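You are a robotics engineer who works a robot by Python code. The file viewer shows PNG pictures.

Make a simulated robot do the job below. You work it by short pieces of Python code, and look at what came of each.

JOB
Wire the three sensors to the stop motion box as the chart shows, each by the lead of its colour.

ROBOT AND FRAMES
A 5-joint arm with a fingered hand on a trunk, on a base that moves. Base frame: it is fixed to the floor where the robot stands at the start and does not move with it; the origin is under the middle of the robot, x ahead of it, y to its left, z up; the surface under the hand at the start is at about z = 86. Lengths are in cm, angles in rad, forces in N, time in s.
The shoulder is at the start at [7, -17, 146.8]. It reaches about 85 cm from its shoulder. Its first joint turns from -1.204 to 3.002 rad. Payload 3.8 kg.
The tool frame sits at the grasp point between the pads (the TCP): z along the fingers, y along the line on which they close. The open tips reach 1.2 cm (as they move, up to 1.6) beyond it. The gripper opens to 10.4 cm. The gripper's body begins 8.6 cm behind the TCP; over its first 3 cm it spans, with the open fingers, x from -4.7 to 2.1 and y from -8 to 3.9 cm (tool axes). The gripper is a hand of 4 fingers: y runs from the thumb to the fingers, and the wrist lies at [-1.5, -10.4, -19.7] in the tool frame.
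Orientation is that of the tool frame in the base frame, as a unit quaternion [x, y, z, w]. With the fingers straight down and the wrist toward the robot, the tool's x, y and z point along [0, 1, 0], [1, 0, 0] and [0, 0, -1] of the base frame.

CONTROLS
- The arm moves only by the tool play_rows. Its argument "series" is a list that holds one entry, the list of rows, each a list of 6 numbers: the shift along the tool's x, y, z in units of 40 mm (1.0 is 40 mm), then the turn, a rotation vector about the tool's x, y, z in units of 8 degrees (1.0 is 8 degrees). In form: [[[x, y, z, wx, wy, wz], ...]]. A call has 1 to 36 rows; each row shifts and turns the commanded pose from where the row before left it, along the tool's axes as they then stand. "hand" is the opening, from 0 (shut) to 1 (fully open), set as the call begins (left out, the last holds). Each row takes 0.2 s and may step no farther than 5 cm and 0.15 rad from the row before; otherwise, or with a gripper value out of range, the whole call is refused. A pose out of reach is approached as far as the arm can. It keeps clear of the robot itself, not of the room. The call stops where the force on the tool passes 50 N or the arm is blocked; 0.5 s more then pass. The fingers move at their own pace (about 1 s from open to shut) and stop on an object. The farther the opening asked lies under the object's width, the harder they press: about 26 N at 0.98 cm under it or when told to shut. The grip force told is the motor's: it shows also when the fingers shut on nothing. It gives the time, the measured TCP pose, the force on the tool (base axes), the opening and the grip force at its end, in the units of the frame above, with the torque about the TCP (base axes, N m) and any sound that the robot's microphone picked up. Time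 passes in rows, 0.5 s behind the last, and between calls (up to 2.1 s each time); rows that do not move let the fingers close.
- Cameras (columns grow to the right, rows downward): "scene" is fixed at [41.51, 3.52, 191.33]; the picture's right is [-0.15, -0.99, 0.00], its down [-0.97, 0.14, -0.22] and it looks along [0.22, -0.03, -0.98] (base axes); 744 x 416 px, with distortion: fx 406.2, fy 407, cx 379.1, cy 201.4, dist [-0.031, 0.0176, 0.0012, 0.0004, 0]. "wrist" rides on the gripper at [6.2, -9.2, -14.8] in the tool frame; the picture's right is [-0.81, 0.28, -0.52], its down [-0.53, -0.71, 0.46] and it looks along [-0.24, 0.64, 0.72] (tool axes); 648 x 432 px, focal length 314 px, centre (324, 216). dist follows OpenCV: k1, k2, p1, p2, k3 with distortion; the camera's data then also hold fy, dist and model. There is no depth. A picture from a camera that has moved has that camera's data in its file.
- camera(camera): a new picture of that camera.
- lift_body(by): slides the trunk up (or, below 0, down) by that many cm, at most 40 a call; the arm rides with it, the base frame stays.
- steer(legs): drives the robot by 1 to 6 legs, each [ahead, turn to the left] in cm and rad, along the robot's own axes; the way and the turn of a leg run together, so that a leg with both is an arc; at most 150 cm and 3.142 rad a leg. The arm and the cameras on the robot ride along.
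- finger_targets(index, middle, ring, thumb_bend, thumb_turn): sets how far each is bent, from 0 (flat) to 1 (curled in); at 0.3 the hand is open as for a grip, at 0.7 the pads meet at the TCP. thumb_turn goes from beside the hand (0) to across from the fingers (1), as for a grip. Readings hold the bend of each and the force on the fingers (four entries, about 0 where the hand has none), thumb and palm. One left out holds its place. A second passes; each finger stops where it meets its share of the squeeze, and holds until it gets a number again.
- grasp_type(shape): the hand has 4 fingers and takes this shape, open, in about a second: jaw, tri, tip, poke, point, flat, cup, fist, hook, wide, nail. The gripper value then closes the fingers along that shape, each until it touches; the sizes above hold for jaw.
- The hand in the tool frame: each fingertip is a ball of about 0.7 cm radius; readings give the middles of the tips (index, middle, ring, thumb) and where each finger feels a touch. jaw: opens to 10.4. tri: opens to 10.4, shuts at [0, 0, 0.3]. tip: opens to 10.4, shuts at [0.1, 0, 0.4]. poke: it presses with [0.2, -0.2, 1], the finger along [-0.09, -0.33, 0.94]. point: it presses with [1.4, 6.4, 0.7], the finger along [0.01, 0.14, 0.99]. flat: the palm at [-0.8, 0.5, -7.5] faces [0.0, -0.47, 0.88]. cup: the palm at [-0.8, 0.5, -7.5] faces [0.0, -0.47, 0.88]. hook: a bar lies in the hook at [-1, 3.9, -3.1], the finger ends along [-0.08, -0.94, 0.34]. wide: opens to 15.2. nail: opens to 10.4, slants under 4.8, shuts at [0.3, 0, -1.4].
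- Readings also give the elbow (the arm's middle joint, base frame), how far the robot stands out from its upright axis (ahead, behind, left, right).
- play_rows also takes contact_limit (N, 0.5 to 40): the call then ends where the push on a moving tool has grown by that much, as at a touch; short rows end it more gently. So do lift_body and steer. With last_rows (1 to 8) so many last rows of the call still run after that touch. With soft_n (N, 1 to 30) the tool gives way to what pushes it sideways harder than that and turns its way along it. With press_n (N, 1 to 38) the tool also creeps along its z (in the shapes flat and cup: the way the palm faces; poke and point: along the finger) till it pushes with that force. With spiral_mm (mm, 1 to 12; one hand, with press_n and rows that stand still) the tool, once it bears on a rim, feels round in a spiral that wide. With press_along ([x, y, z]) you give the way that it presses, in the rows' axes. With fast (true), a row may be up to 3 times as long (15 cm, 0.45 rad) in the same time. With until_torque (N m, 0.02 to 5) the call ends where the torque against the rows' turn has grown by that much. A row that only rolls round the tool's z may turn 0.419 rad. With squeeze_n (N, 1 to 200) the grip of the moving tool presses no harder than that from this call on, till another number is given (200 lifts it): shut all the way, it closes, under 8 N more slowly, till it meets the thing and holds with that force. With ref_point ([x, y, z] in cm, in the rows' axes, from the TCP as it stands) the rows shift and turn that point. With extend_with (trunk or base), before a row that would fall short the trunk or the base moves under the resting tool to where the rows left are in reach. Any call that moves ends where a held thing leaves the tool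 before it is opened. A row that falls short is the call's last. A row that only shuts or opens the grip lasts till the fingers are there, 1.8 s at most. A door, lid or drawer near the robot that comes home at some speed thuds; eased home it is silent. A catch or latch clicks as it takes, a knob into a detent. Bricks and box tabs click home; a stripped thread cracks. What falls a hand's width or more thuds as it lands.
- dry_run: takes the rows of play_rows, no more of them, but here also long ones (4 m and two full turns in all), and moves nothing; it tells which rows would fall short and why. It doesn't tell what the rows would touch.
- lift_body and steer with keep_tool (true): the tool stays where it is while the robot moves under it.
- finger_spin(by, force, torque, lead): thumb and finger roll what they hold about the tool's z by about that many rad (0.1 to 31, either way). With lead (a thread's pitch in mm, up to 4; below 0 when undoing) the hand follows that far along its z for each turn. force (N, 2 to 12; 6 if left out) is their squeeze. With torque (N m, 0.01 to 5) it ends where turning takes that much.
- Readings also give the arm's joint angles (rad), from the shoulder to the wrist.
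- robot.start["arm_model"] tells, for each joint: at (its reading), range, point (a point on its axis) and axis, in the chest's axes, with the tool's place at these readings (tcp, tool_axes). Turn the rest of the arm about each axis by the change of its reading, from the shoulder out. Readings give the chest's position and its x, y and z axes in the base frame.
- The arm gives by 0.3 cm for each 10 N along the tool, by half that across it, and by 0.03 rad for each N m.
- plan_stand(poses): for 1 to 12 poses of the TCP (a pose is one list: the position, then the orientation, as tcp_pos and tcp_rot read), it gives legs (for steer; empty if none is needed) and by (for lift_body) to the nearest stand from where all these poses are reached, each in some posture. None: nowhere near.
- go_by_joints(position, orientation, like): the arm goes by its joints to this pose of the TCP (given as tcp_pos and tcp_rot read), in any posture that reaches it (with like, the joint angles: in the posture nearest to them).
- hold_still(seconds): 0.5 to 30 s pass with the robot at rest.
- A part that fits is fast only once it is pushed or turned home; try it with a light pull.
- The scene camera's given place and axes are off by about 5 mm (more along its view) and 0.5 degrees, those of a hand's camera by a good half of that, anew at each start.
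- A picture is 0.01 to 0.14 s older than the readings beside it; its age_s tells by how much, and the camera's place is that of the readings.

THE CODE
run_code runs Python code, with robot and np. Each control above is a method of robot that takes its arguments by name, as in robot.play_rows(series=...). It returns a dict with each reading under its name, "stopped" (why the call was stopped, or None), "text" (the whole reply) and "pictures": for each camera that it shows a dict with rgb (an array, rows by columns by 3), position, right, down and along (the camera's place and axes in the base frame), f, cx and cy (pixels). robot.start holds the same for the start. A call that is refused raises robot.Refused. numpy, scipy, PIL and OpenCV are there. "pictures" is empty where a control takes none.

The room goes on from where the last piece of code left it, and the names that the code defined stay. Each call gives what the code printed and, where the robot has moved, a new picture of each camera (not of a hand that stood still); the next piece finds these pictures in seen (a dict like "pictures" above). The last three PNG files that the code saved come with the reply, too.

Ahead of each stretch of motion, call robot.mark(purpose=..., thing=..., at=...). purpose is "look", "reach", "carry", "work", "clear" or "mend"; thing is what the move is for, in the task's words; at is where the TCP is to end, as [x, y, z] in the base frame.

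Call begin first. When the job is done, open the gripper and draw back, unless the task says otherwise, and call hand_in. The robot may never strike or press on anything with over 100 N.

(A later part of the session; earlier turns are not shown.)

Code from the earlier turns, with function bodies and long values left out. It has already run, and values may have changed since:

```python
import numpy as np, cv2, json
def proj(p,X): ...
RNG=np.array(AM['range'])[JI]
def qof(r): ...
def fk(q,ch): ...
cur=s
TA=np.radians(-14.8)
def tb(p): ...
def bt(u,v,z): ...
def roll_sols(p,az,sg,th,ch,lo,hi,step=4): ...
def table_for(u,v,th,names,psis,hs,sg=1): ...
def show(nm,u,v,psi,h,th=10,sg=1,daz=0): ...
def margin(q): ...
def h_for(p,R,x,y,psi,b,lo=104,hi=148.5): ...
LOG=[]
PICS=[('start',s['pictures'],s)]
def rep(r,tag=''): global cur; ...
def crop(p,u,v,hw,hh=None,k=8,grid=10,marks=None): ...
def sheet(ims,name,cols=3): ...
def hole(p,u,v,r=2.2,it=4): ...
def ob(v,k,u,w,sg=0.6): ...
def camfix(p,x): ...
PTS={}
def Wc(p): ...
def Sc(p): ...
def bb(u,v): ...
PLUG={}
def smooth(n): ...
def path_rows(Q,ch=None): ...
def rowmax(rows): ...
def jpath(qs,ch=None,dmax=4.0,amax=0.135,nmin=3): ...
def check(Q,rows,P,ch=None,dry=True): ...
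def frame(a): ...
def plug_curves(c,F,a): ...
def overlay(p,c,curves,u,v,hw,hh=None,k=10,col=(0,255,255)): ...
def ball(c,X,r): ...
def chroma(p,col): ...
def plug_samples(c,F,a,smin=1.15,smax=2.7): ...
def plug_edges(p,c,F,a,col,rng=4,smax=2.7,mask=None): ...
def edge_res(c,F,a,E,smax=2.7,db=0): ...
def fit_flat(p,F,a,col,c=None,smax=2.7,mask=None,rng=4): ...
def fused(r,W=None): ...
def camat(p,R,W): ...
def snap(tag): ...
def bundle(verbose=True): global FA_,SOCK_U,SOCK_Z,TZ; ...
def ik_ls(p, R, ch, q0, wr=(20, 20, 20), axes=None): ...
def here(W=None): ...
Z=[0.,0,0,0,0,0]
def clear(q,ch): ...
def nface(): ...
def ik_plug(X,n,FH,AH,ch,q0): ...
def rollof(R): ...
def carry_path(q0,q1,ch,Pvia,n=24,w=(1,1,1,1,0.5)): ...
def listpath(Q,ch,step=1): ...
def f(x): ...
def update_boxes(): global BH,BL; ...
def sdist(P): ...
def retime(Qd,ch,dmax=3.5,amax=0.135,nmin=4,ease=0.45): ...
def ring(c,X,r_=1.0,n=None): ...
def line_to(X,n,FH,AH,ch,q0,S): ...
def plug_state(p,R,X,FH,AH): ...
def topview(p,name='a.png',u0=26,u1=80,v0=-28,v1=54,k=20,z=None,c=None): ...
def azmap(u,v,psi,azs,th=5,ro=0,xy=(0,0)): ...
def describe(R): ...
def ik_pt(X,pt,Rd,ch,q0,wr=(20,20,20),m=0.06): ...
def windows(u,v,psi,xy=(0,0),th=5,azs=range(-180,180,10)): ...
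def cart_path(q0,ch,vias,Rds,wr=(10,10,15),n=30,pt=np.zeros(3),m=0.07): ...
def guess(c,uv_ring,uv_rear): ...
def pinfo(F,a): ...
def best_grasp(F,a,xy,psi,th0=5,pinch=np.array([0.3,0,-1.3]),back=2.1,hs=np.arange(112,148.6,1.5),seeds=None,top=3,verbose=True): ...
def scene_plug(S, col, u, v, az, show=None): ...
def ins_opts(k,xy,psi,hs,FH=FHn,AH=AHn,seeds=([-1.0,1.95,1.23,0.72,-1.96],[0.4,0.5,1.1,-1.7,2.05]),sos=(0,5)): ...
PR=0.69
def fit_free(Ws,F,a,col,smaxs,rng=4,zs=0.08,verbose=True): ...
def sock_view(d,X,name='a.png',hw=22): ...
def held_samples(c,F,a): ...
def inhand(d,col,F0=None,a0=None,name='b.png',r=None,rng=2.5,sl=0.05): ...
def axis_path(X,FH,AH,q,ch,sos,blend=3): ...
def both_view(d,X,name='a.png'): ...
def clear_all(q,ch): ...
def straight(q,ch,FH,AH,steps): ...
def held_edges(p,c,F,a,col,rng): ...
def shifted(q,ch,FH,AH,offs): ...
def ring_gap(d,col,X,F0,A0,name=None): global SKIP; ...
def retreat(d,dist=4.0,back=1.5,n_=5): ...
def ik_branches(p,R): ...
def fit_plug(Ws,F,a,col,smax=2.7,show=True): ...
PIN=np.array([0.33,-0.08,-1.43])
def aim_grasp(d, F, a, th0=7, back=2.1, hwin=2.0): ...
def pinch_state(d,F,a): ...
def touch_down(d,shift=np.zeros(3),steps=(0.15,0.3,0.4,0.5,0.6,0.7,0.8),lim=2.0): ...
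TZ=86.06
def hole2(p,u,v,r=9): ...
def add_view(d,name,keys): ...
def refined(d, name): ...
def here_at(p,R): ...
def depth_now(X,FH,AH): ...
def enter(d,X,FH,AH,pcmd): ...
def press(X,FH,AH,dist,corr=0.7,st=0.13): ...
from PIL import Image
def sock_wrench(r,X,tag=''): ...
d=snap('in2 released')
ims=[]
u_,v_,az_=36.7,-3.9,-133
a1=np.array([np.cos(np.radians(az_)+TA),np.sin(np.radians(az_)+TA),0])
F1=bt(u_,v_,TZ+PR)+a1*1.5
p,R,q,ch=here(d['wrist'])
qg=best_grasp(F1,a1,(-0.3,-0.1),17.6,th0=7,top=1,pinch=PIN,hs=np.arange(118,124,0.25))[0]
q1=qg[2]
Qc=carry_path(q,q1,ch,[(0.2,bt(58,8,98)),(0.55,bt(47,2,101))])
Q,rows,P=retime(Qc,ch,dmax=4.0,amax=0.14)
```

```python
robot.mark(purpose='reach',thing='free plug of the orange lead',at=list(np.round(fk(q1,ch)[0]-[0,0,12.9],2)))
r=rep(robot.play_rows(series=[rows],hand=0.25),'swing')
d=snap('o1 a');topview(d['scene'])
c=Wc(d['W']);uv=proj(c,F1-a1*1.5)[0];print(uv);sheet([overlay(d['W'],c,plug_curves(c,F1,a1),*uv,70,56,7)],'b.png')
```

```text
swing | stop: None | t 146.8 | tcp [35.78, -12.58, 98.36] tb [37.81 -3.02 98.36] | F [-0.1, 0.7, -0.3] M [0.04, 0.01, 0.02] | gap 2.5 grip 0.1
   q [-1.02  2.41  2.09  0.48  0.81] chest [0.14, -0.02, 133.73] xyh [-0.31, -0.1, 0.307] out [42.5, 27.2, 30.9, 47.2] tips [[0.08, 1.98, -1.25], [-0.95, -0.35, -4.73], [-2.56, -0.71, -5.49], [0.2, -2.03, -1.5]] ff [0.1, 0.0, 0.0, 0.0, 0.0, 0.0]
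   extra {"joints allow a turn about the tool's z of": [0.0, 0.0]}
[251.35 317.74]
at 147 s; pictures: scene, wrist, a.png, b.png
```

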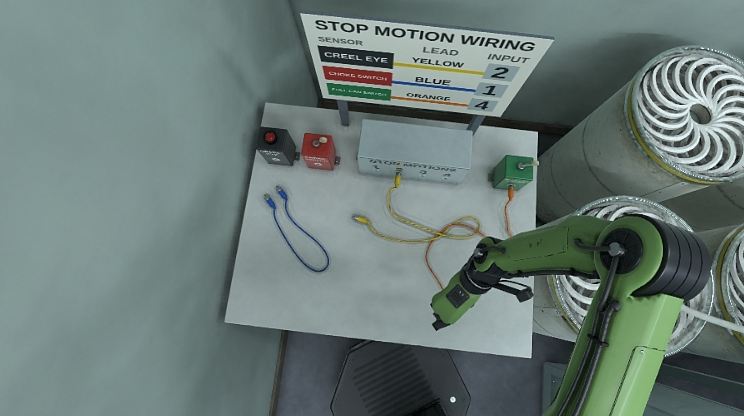

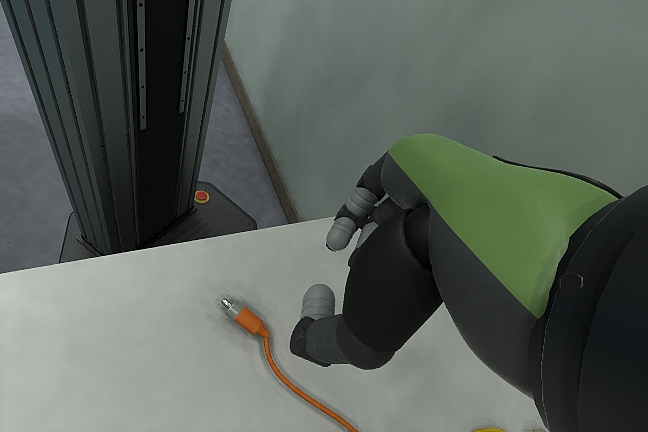

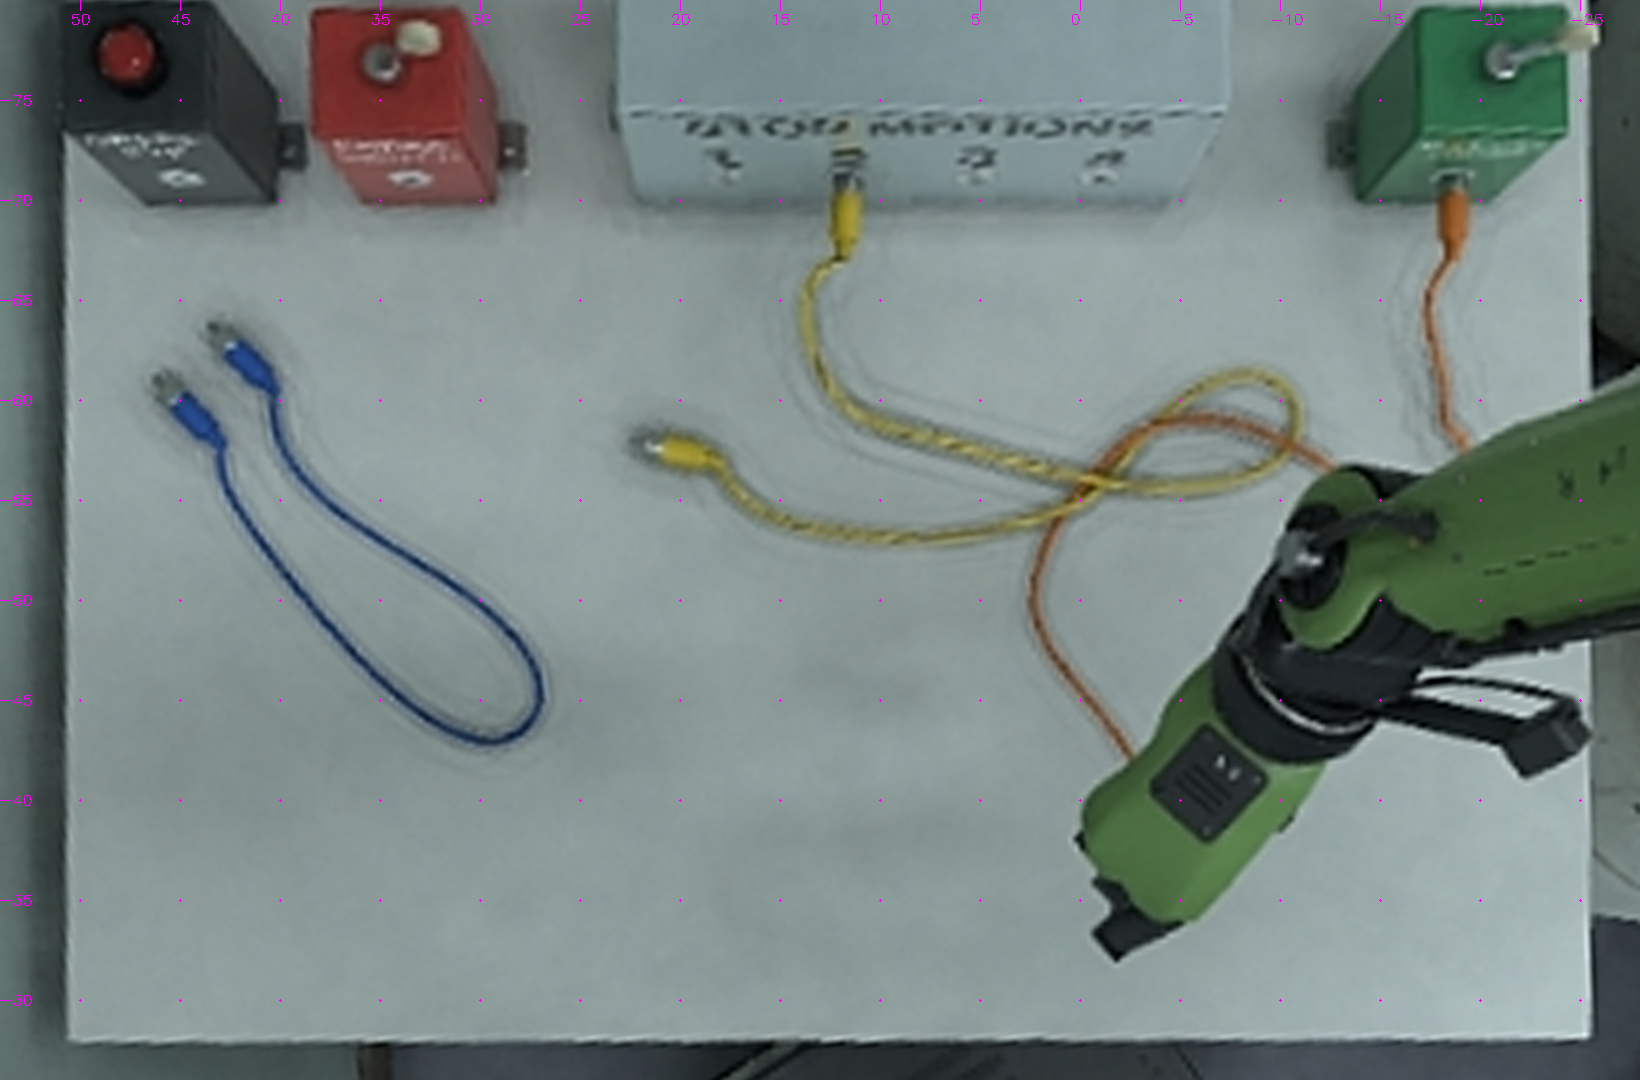

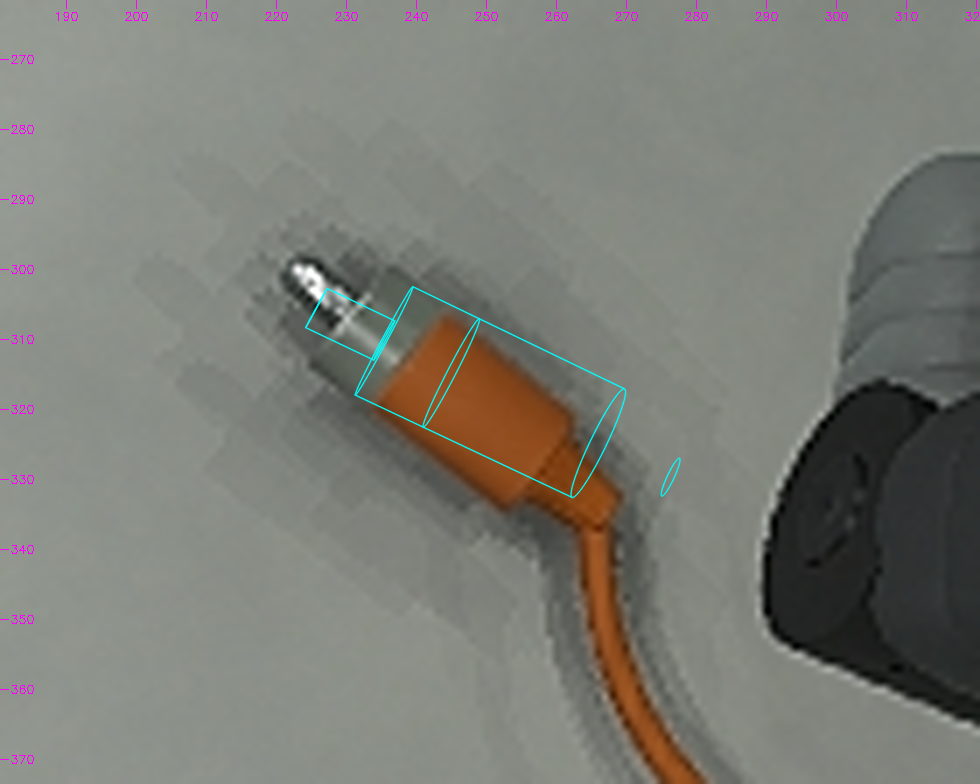

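```python
def flat_guess(W,pF,pR):
    c=Wc(W)
    def bp(uv):
        ray=c['along']+c['right']*(uv[0]-c['cx'])/c['f']+c['down']*(uv[1]-c['cy'])/c['f'];return c['position']+ray*(TZ+PR-c['position'][2])/ray[2]
    A,B=bp(pF),bp(pR);a=(A-B)/np.linalg.norm(A-B);return A+a*0.9,a
F,a=flat_guess(d['W'],(239.5,313),(257.5,327.5));print(pinfo(F,a))
F,a=fit_flat(d['W'],F,a,'o');print(pinfo(F,a))
c=Wc(d['W']);uv=proj(c,F-a*1.5)[0];sheet([overlay(d['W'],c,plug_curves(c,F,a),*uv,40,32,10)],'b.png')
rows,dz=aim_grasp(d,F,a,th0=8,hwin=3);print(np.round(rows,2))
for psi in (12,15,17.6): best_grasp(F,a,(-0.3,-0.1),psi,th0=8,top=1,pinch=PIN,hs=np.arange(112,130,0.25))
```

```text
centre [36.51 -4.4 ] az -146.1
  fit [ 32.72 -14.12  86.79] az -160.3 n 27 rms 0.03 db -0.30
centre [36.48 -4.45] az -145.5
  aim: sink -11.32 [-1.05  2.28  2.11  0.37  0.9 ] err [-0.07  0.44 -0.32] shift [-0.98 -0.72 -1.75]
[[ 0.12 -0.01  0.24 -0.1   0.07  0.76]
 [ 0.12 -0.03  0.23 -0.1   0.09  0.77]]
   psi 12 cost 0.0 h 114.5 [-0.82  2.43  2.18  0.5   1.04] err(roll,th,yaw) [-0.01  0.07 -0.1 ] margin 0.13
   psi 15 cost 0.1 h 119.2 [-0.95  2.35  2.14  0.41  0.96] err(roll,th,yaw) [ 0.02 -0.1   0.13] margin 0.20
   psi 17.6 cost 0.1 h 122.0 [-1.03  2.29  2.11  0.38  0.91] err(roll,th,yaw) [-0.02  0.08 -0.09] margin 0.12
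at 147 s; pictures: b.png
```

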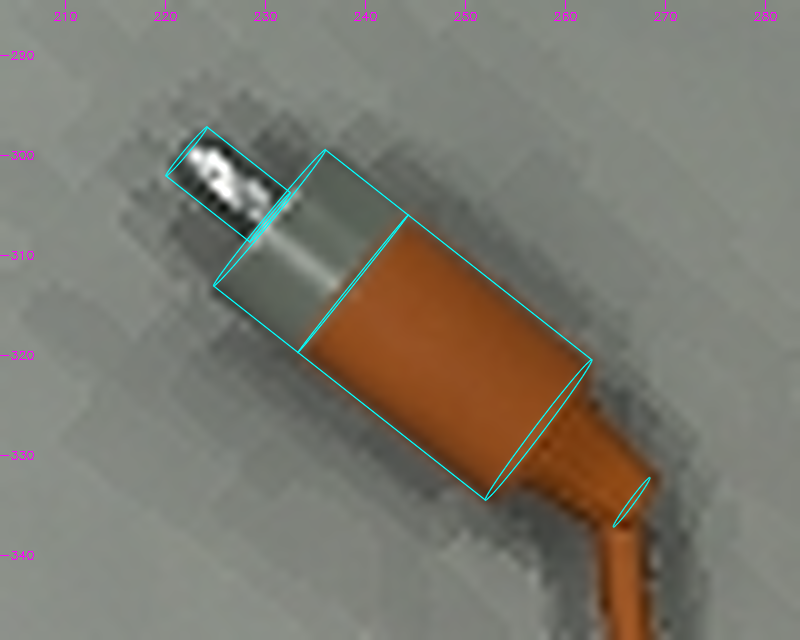

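```python
PLUG['o1']=(F,a)
robot.mark(purpose='reach',thing='free plug of the orange lead',at=list(np.round(F-a*2.1-[0,0,1.45],2)))
r=rep(robot.play_rows(series=[rows]),'aim')
p,R=fused(cur);T=np.array(cur['fingertips']);tipz=(p+R@((T[0]+T[3])/2))[2];print(tipz,describe(R))
r=rep(robot.lift_body(by=float(86.85+0.5-tipz)),'down')
d=snap('o1 low');F2,a2=fit_flat(d['W'],F,a,'o',smax=1.6);pinch_state(d,F2,a2);pinch_state(d,F,a)
c=Wc(d['W']);sheet([overlay(d['W'],c,plug_curves(c,F2,a2),315,265,55,44,9)],'b.png')
```

```text
aim | stop: None | t 147.7 | tcp [34.74, -13.32, 96.54] tb [36.99 -4.   96.54] | F [0.5, 0.0, -1.0] M [0.02, -0.01, 0.02] | gap 2.5 grip 0.1
   q [-1.05  2.29  2.11  0.37  0.91] chest [0.11, -0.05, 133.69] xyh [-0.31, -0.1, 0.307] out [39.4, 27.2, 30.9, 50.4] tips [[0.08, 1.98, -1.25], [-0.95, -0.35, -4.73], [-2.56, -0.71, -5.49], [0.2, -2.03, -1.5]] ff [0.0, 0.0, 0.0, 0.0, 0.0, 0.1]
   extra {"joints allow a turn about the tool's z of": [0.0, 0.0]}
97.9882040493885 [-145.3    8.4    0.1]
down | stop: None | t 149.4 | tcp [34.75, -13.3, 86.01] tb [36.99 -3.98 86.01] | F [1.1, -0.1, -0.5] M [-0.03, -0.01, -0.02] | gap 2.5 grip 0.0
   q [-1.05  2.29  2.11  0.37  0.91] chest [0.1, -0.11, 123.11] xyh [-0.31, -0.1, 0.307] out [39.4, 27.2, 30.9, 50.4] tips [[0.08, 1.98, -1.25], [-0.95, -0.35, -4.73], [-2.56, -0.71, -5.49], [0.2, -2.03, -1.5]] ff [0.1, 0.1, 0.0, 0.1, 0.1, 0.1]
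  fit [ 32.73 -14.17  86.79] az -160.7 n 27 rms 0.05 db -0.26
  pinch behind front 2.31 side -0.09 z 87.44 [-145.2    8.3    0.1] centre [36.51 -4.5 ] az -145.9
  pinch behind front 2.31 side -0.02 z 87.44 [-145.2    8.3    0.1] centre [36.48 -4.45] az -145.5
at 149 s; pictures: scene, wrist, b.png
```

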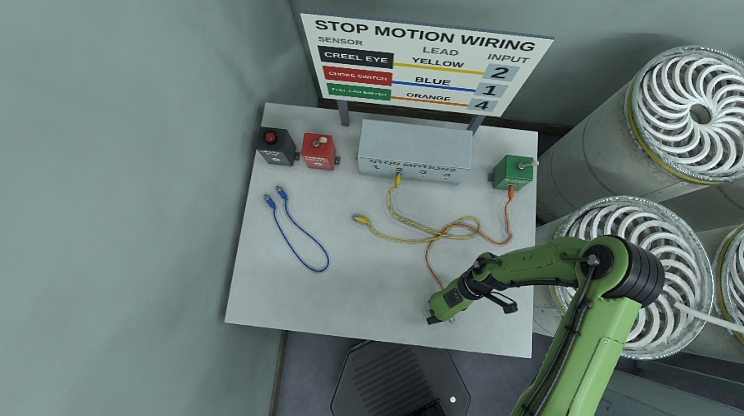

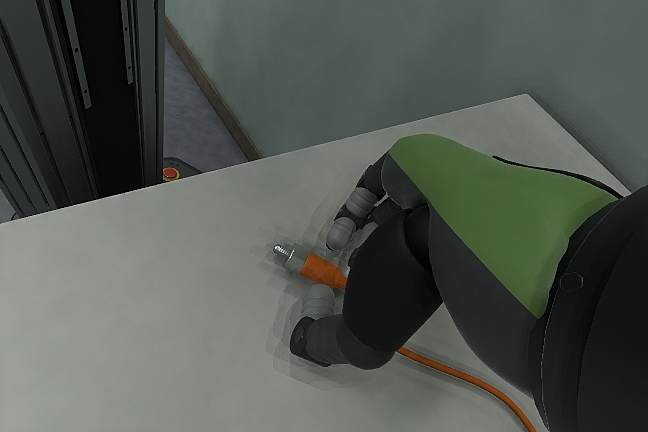

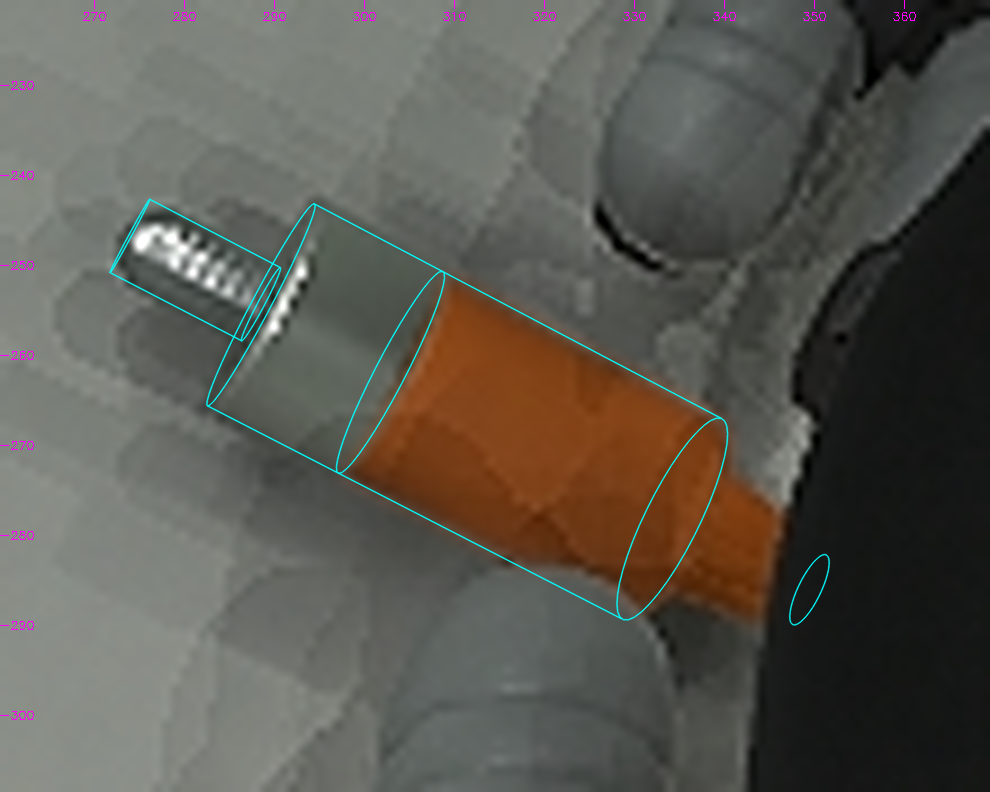

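```python
r=rep(robot.lift_body(by=-0.65,contact_limit=2.0),'down')
p,R=fused(cur);T=np.array(cur['fingertips']);print('tip z',(p+R@T[0])[2],(p+R@T[3])[2])
r=rep(robot.play_rows(series=[[Z,Z,Z]],hand=0,squeeze_n=10),'pinch')
d=snap('o1 shut');FH,AH=inhand(d,'o')
```

```text
down | stop: None | t 150.3 | tcp [34.8, -13.34, 85.33] tb [37.05 -4.01 85.33] | F [0.0, 0.1, 0.1] M [0.01, 0.0, -0.01] | gap 2.5 grip 0.0
   q [-1.05  2.29  2.11  0.37  0.9 ] chest [0.02, 0.01, 122.54] xyh [-0.31, -0.1, 0.307] out [39.5, 27.2, 30.9, 50.4] tips [[0.08, 1.98, -1.25], [-0.95, -0.35, -4.73], [-2.56, -0.71, -5.49], [0.2, -2.03, -1.5]] ff [0.0, 0.0, 0.0, 0.2, 0.1, 0.0]
tip z 86.62357182672694 86.90109060059349
pinch | stop: None | t 152.2 | tcp [34.8, -13.35, 85.34] tb [37.06 -4.02 85.34] | F [0.2, 0.2, 0.3] M [0.01, 0.0, 0.01] | gap 0.72 grip 9.8
   q [-1.05  2.29  2.11  0.37  0.9 ] chest [0.03, 0.0, 122.57] xyh [-0.31, -0.1, 0.307] out [39.5, 27.2, 30.9, 50.4] tips [[0.54, 1.02, -1.36], [-0.81, -0.43, -5.59], [-2.53, -0.61, -6.43], [0.25, -1.33, -1.53]] ff [9.6, 0.0, 0.0, 0.1, 9.6, 0.0]
   extra {'mean force': [0.24, -0.01, 0.31], 'touch': [[0.55, 0.61, -1.28], None, None, [0.29, -0.77, -1.42]], "joints allow a turn about the tool's z of": [0.0, 0.0]}
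  in hand F [ 2.38 -0.19 -0.82] tip [ 3.25 -0.22 -0.58] yaw -2.1 pitch 15.6 n 32 cost 24.7 db 0.04 pinch back 2.06 off [ 0.01  0.   -0.03]
at 152 s; pictures: scene, wrist, b.png
```

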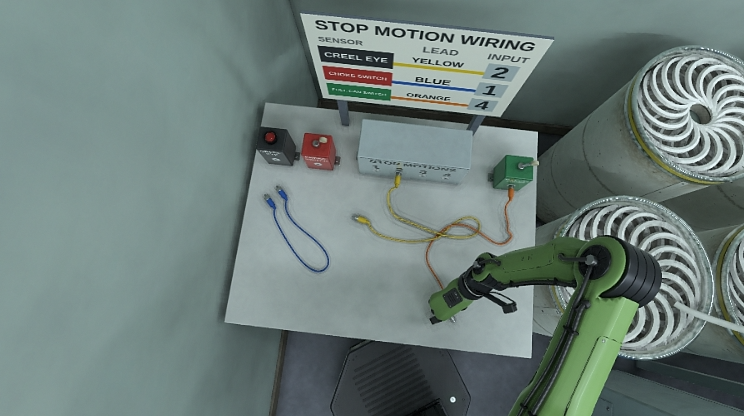

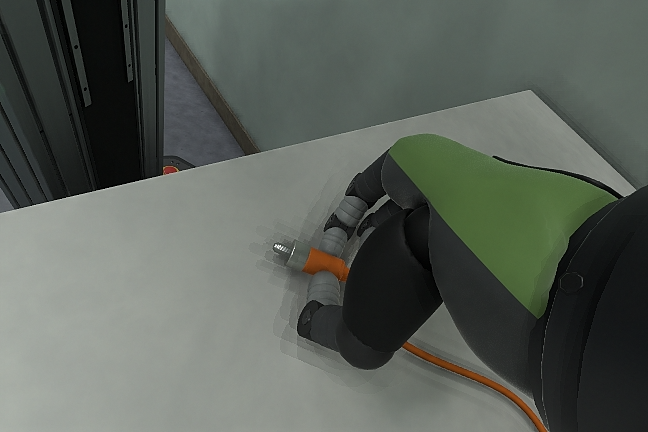

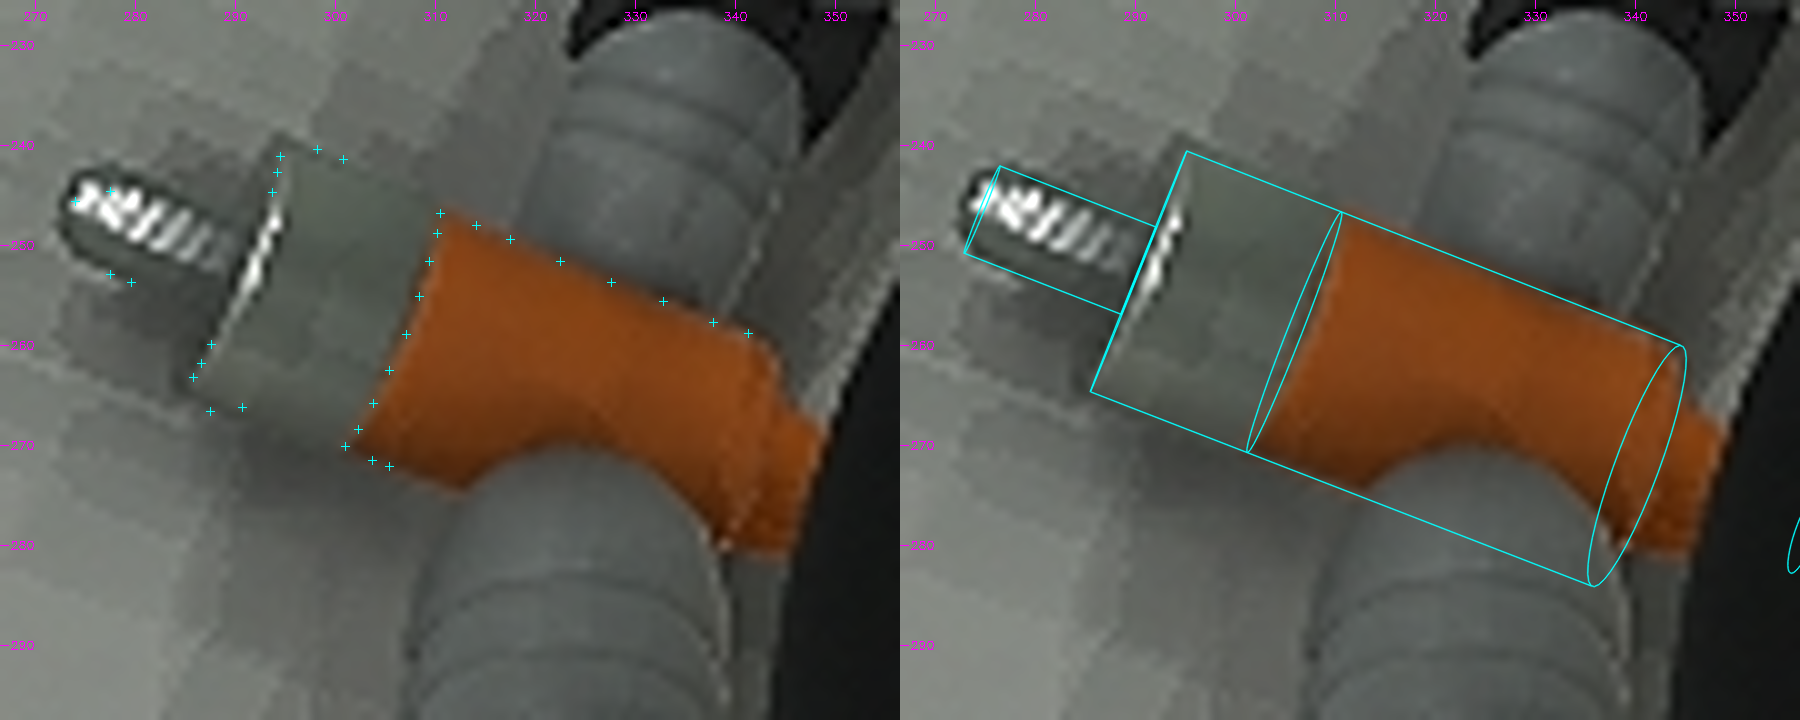

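```python
p,R,q,ch=here(d['wrist'])
F3,a3=fit_flat(d['W'],F2,a2,'o',smax=1.6);FH,AH=R.T@(F3-p),R.T@a3;print(FH,AH)
X=PTS['in4'];n=nface()
for h in (115,117,118.5,120,122.5,134,136):
    c2=(ch[0]+[0,0,h-ch[0][2]],ch[1]);out=[]
    for so_ in (5.5,1.45,0,-1.0):
        qq,e=ik_plug(X-n*so_,n,FH,AH,c2,np.array([-1.0,2.4,1.4,0.5,-1.6]) if h<128 else np.array([0.6,0.3,1.1,-1.7,2.0]))
        out.append('%s e%.2f m%.2f r%.0f c%s'%(qq,e,margin(qq),rollof(fk(qq,c2)[1]),clear(qq,c2)))
    print(h,*out,sep='\n    ')
```

```text
fit [ 32.76 -14.48  86.79] az -154.5 n 27 rms 0.05 db -0.26
[ 2.52 -0.32 -1.04] [ 0.98 -0.1   0.14]
115
    [-0.76  2.12  1.74  0.45 -1.62] e0.00 m0.39 r76 c(0.3, 9)
    [-0.85  2.3   1.57  0.54 -1.52] e0.00 m0.26 r67 c(0.87, 9)
    [-0.88  2.35  1.51  0.58 -1.49] e0.00 m0.21 r64 c(0.93, 16)
    [-0.91  2.39  1.46  0.6  -1.47] e0.00 m0.18 r62 c(-0.07, 16)
117
    [-0.82  2.19  1.73  0.41 -1.6 ] e0.00 m0.33 r72 c(0.57, 9)
    [-0.9   2.34  1.56  0.5  -1.51] e0.00 m0.22 r64 c(1.09, 9)
    [-0.94  2.39  1.5   0.54 -1.48] e0.00 m0.18 r61 c(0.93, 16)
    [-0.96  2.42  1.44  0.57 -1.47] e0.00 m0.15 r60 c(-0.07, 16)
118.5
    [-0.87  2.23  1.73  0.37 -1.59] e0.00 m0.28 r68 c(0.78, 9)
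    [-0.95  2.37  1.56  0.48 -1.5 ] e0.00 m0.19 r61 c(1.25, 9)
    [-0.98  2.41  1.48  0.52 -1.47] e0.00 m0.15 r59 c(0.93, 16)
    [-1.    2.44  1.43  0.55 -1.46] e0.00 m0.13 r58 c(-0.07, 16)
120
    [-0.91  2.28  1.72  0.34 -1.57] e0.00 m0.24 r65 c(0.99, 9)
    [-0.99  2.4   1.54  0.45 -1.49] e0.00 m0.16 r59 c(1.42, 9)
    [-1.02  2.44  1.47  0.5  -1.46] e0.00 m0.13 r57 c(0.93, 16)
    [-1.04  2.46  1.42  0.53 -1.45] e0.00 m0.10 r56 c(-0.06, 16)
122.5
    [-0.99  2.35  1.7   0.3  -1.53] e0.00 m0.16 r60 c(1.34, 9)
    [-1.06  2.45  1.52  0.42 -1.46] e0.00 m0.09 r56 c(1.61, 8)
    [-1.09  2.48  1.45  0.47 -1.44] e0.00 m0.06 r54 c(0.94, 16)
    [-1.11  2.5   1.39  0.5  -1.43] e0.00 m0.04 r53 c(-0.06, 16)
134
    [ 0.43  0.3   1.44 -1.95  2.15] e0.00 m0.06 r22 c(3.03, 8)
    [ 0.55  0.32  1.23 -1.85  2.12] e0.00 m0.16 r22 c(2.4, 16)
    [ 0.59  0.32  1.15 -1.81  2.1 ] e0.00 m0.20 r23 c(0.95, 16)
    [ 0.63  0.32  1.09 -1.78  2.09] e0.00 m0.23 r23 c(-0.05, 16)
136
    [ 0.42  0.29  1.39 -1.88  2.16] e0.00 m0.12 r22 c(3.01, 8)
    [ 0.54  0.31  1.18 -1.79  2.12] e0.00 m0.22 r23 c(2.4, 16)
    [ 0.59  0.31  1.09 -1.74  2.11] e0.00 m0.26 r23 c(0.95, 16)
    [ 0.62  0.32  1.02 -1.71  2.1 ] e0.00 m0.30 r23 c(-0.05, 16)
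at 152 s; pictures: none, as the robot has not moved
```

```python
dzl=135.2-ch[0][2];c2=(ch[0]+[0,0,dzl],ch[1])
q1,e=ik_plug(X-n*5.5,n,FH,AH,c2,np.array([0.43,0.3,1.4,-1.9,2.15]));print(q1,e,margin(q1),tb(fk(q1,c2)[0]))
Qc=carry_path(q,q1,c2,[(0.4,bt(46,0,97)),(0.8,bt(56,0.5,93.5))])
Q,rows,P=retime(Qc,c2,dmax=4.0,amax=0.14);check(Q,rows,P,c2,dry=False);listpath(Q,c2,2)
robot.mark(purpose='carry',thing='orange lead plug to input 4',at=list(np.round(P[-1][0],2)))
r=rep(robot.lift_body(by=float(dzl)),'lift')
d=snap('o1 lifted');FH,AH=inhand(d,'o',FH,AH)
```

```text
[ 0.42  0.3   1.41 -1.91  2.16] 0.0007229062945279807 0.09800694089930273 [62.06  0.09 89.58]
rows 31 max [1.77 0.14] min clear (3.02, 8) min margin 0.05 tcp z min 89.6
[-1.05  2.29  2.11  0.37  0.9 ] tb [37.11 -4.03 98.13] az -140 el -0 clear (12.66, 6)
[-1.    2.19  2.16  0.22  0.88] tb [38.83 -3.13 98.2 ] az -146 el -7 clear (12.7, 6)
[-0.94  1.97  2.21  0.06  0.9 ] tb [40.63 -2.53 98.38] az -160 el -13 clear (12.79, 14)
[-0.9   1.8   2.21  0.    1.03] tb [41.37 -2.31 98.43] az 184 el -10 clear (12.55, 14)
[-0.86  1.62  2.21 -0.04  1.15] tb [42.1  -2.02 98.36] az 169 el -4 clear (12.19, 14)
[-0.81  1.43  2.2  -0.09  1.24] tb [43.04 -1.63 98.17] az 155 el 3 clear (11.73, 14)
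[-0.76  1.23  2.19 -0.15  1.33] tb [44.26 -1.13 97.85] az 142 el 10 clear (11.2, 14)
[-0.7   1.04  2.18 -0.25  1.42] tb [45.78 -0.55 97.43] az 128 el 19 clear (10.73, 14)
[-0.62  0.87  2.18 -0.4   1.51] tb [47.52 -0.03 96.91] az 113 el 27 clear (10.37, 14)
[-0.54  0.72  2.2  -0.62  1.59] tb [49.33  0.3  96.28] az 96 el 32 clear (9.52, 11)
[-0.42  0.58  2.21 -0.9   1.66] tb [51.12  0.45 95.59] az 77 el 34 clear (8.42, 11)
[-0.26  0.46  2.19 -1.23  1.7 ] tb [52.91  0.5  94.84] az 58 el 30 clear (7.54, 11)
[-0.07  0.38  2.1  -1.55  1.74] tb [54.7   0.5  94.04] az 43 el 22 clear (6.93, 11)
[ 0.13  0.33  1.93 -1.82  1.79] tb [56.46  0.5  93.22] az 31 el 11 clear (6.56, 11)
[ 0.29  0.31  1.69 -1.96  1.91] tb [58.55  0.42 92.02] az 17 el 2 clear (5.49, 8)
[ 0.4   0.3   1.47 -1.94  2.1 ] tb [61.12  0.19 90.26] az 4 el -1 clear (3.7, 8)
lift | stop: None | t 154.2 | tcp [34.79, -13.44, 97.98] tb [37.07 -4.11 97.98] | F [0.3, -0.9, 0.1] M [-0.02, 0.01, -0.01] | gap 0.75 grip 10.0
   q [-1.05  2.29  2.11  0.37  0.9 ] chest [0.05, -0.02, 135.07] xyh [-0.31, -0.1, 0.307] out [39.5, 27.2, 30.9, 50.5] tips [[0.36, 0.98, -1.27], [-0.83, -0.32, -5.82], [-2.54, -0.57, -6.62], [0.26, -1.26, -1.56]] ff [10.4, 0.0, 0.0, 0.0, 10.5, 0.1]
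   extra {'touch': [[0.39, 0.63, -1.34], None, None, [0.28, -0.82, -1.55]]}
  in hand F [ 2.48 -0.12 -0.98] tip [ 3.37 -0.12 -0.83] yaw -0.4 pitch 9.6 n 43 cost 15.4 db 0.14 pinch back 2.20 off [ 0.01 -0.02 -0.08]
at 154 s; pictures: scene, wrist, b.png
```

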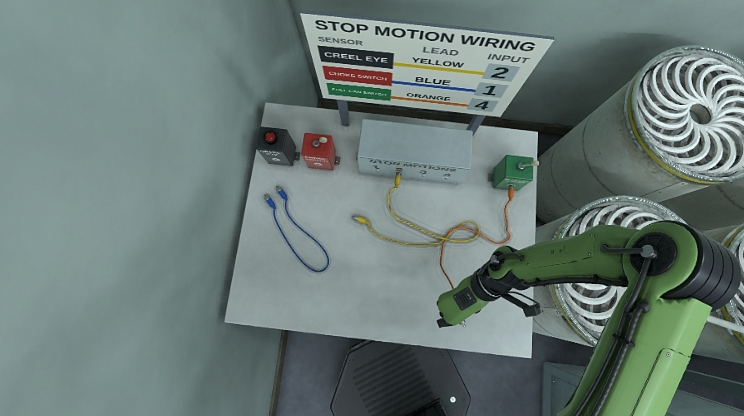

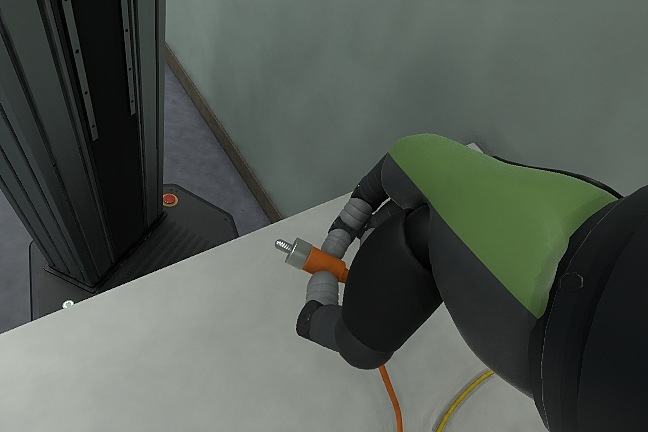

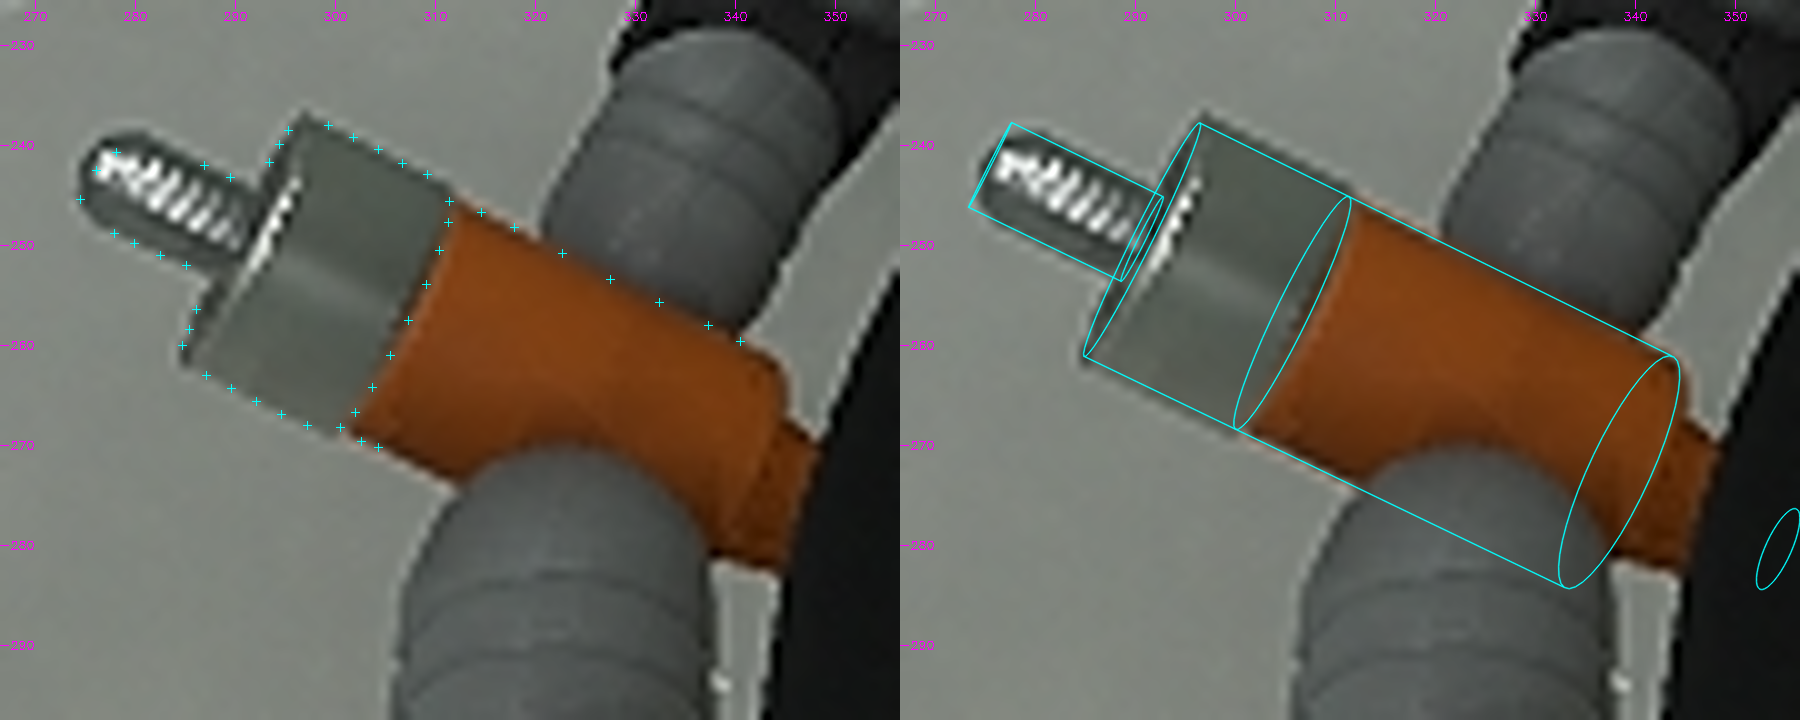

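```python
p,R,q,ch=here(d['wrist'])
q1,e=ik_plug(X-n*5.0,n,FH,AH,ch,np.array([0.43,0.3,1.4,-1.9,2.15]));print(q1,e,margin(q1),tb(fk(q1,ch)[0]))
Qc=carry_path(q,q1,ch,[(0.4,bt(46,0,97)),(0.8,bt(56,0.5,93.5))])
Q,rows,P=retime(Qc,ch,dmax=4.0,amax=0.14);check(Q,rows,P,ch)
assert len(rows)<=36
r=rep(robot.play_rows(series=[rows]),'carry')
d=snap('pre in4');FH,AH=inhand(d,'o',FH,AH);sock_view(d,X);plug_state(*d['pose'],X,FH,AH)
```

```text
[ 0.39  0.31  1.46 -1.85  2.11] 0.0007279421283601373 0.15510882892949684 [62.64  0.1  89.6 ]
rows 30 max [1.79 0.14] min clear (3.01, 8) min margin 0.10 tcp z min 89.6
every row is in reach
carry | stop: None | t 160.6 | tcp [60.42, -15.63, 89.76] tb [62.41  0.32 89.76] | F [0.7, 0.1, 0.6] M [0.03, 0.03, 0.02] | gap 0.74 grip 10.1
   q [ 0.39  0.3   1.46 -1.85  2.11] chest [0.07, -0.03, 135.21] xyh [-0.31, -0.1, 0.307] out [59.3, 27.2, 30.9, 39.4] tips [[0.4, 0.91, -1.29], [-0.83, -0.32, -5.82], [-2.49, -0.38, -6.64], [0.21, -1.33, -1.56]] ff [9.9, 0.0, 0.1, 0.0, 9.8, 0.0]
   extra {'touch': [[0.36, 0.63, -1.43], None, None, [0.38, -0.76, -1.52]], "joints allow a turn about the tool's z of": [0.0, 0.0]}
  in hand F [ 2.53 -0.35 -1.11] tip [ 3.41 -0.42 -0.95] yaw -4.5 pitch 10.4 n 43 cost 26.2 db -0.23 pinch back 2.23 off [-0.01  0.04  0.06]
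  socket predicted at 204.7 201.0
  pin tip: depth -4.22 left 0.56 up 0.38 | yaw 4.0 pitch 0.9 roll 23
at 161 s; pictures: scene, wrist, b.png, a.png
```

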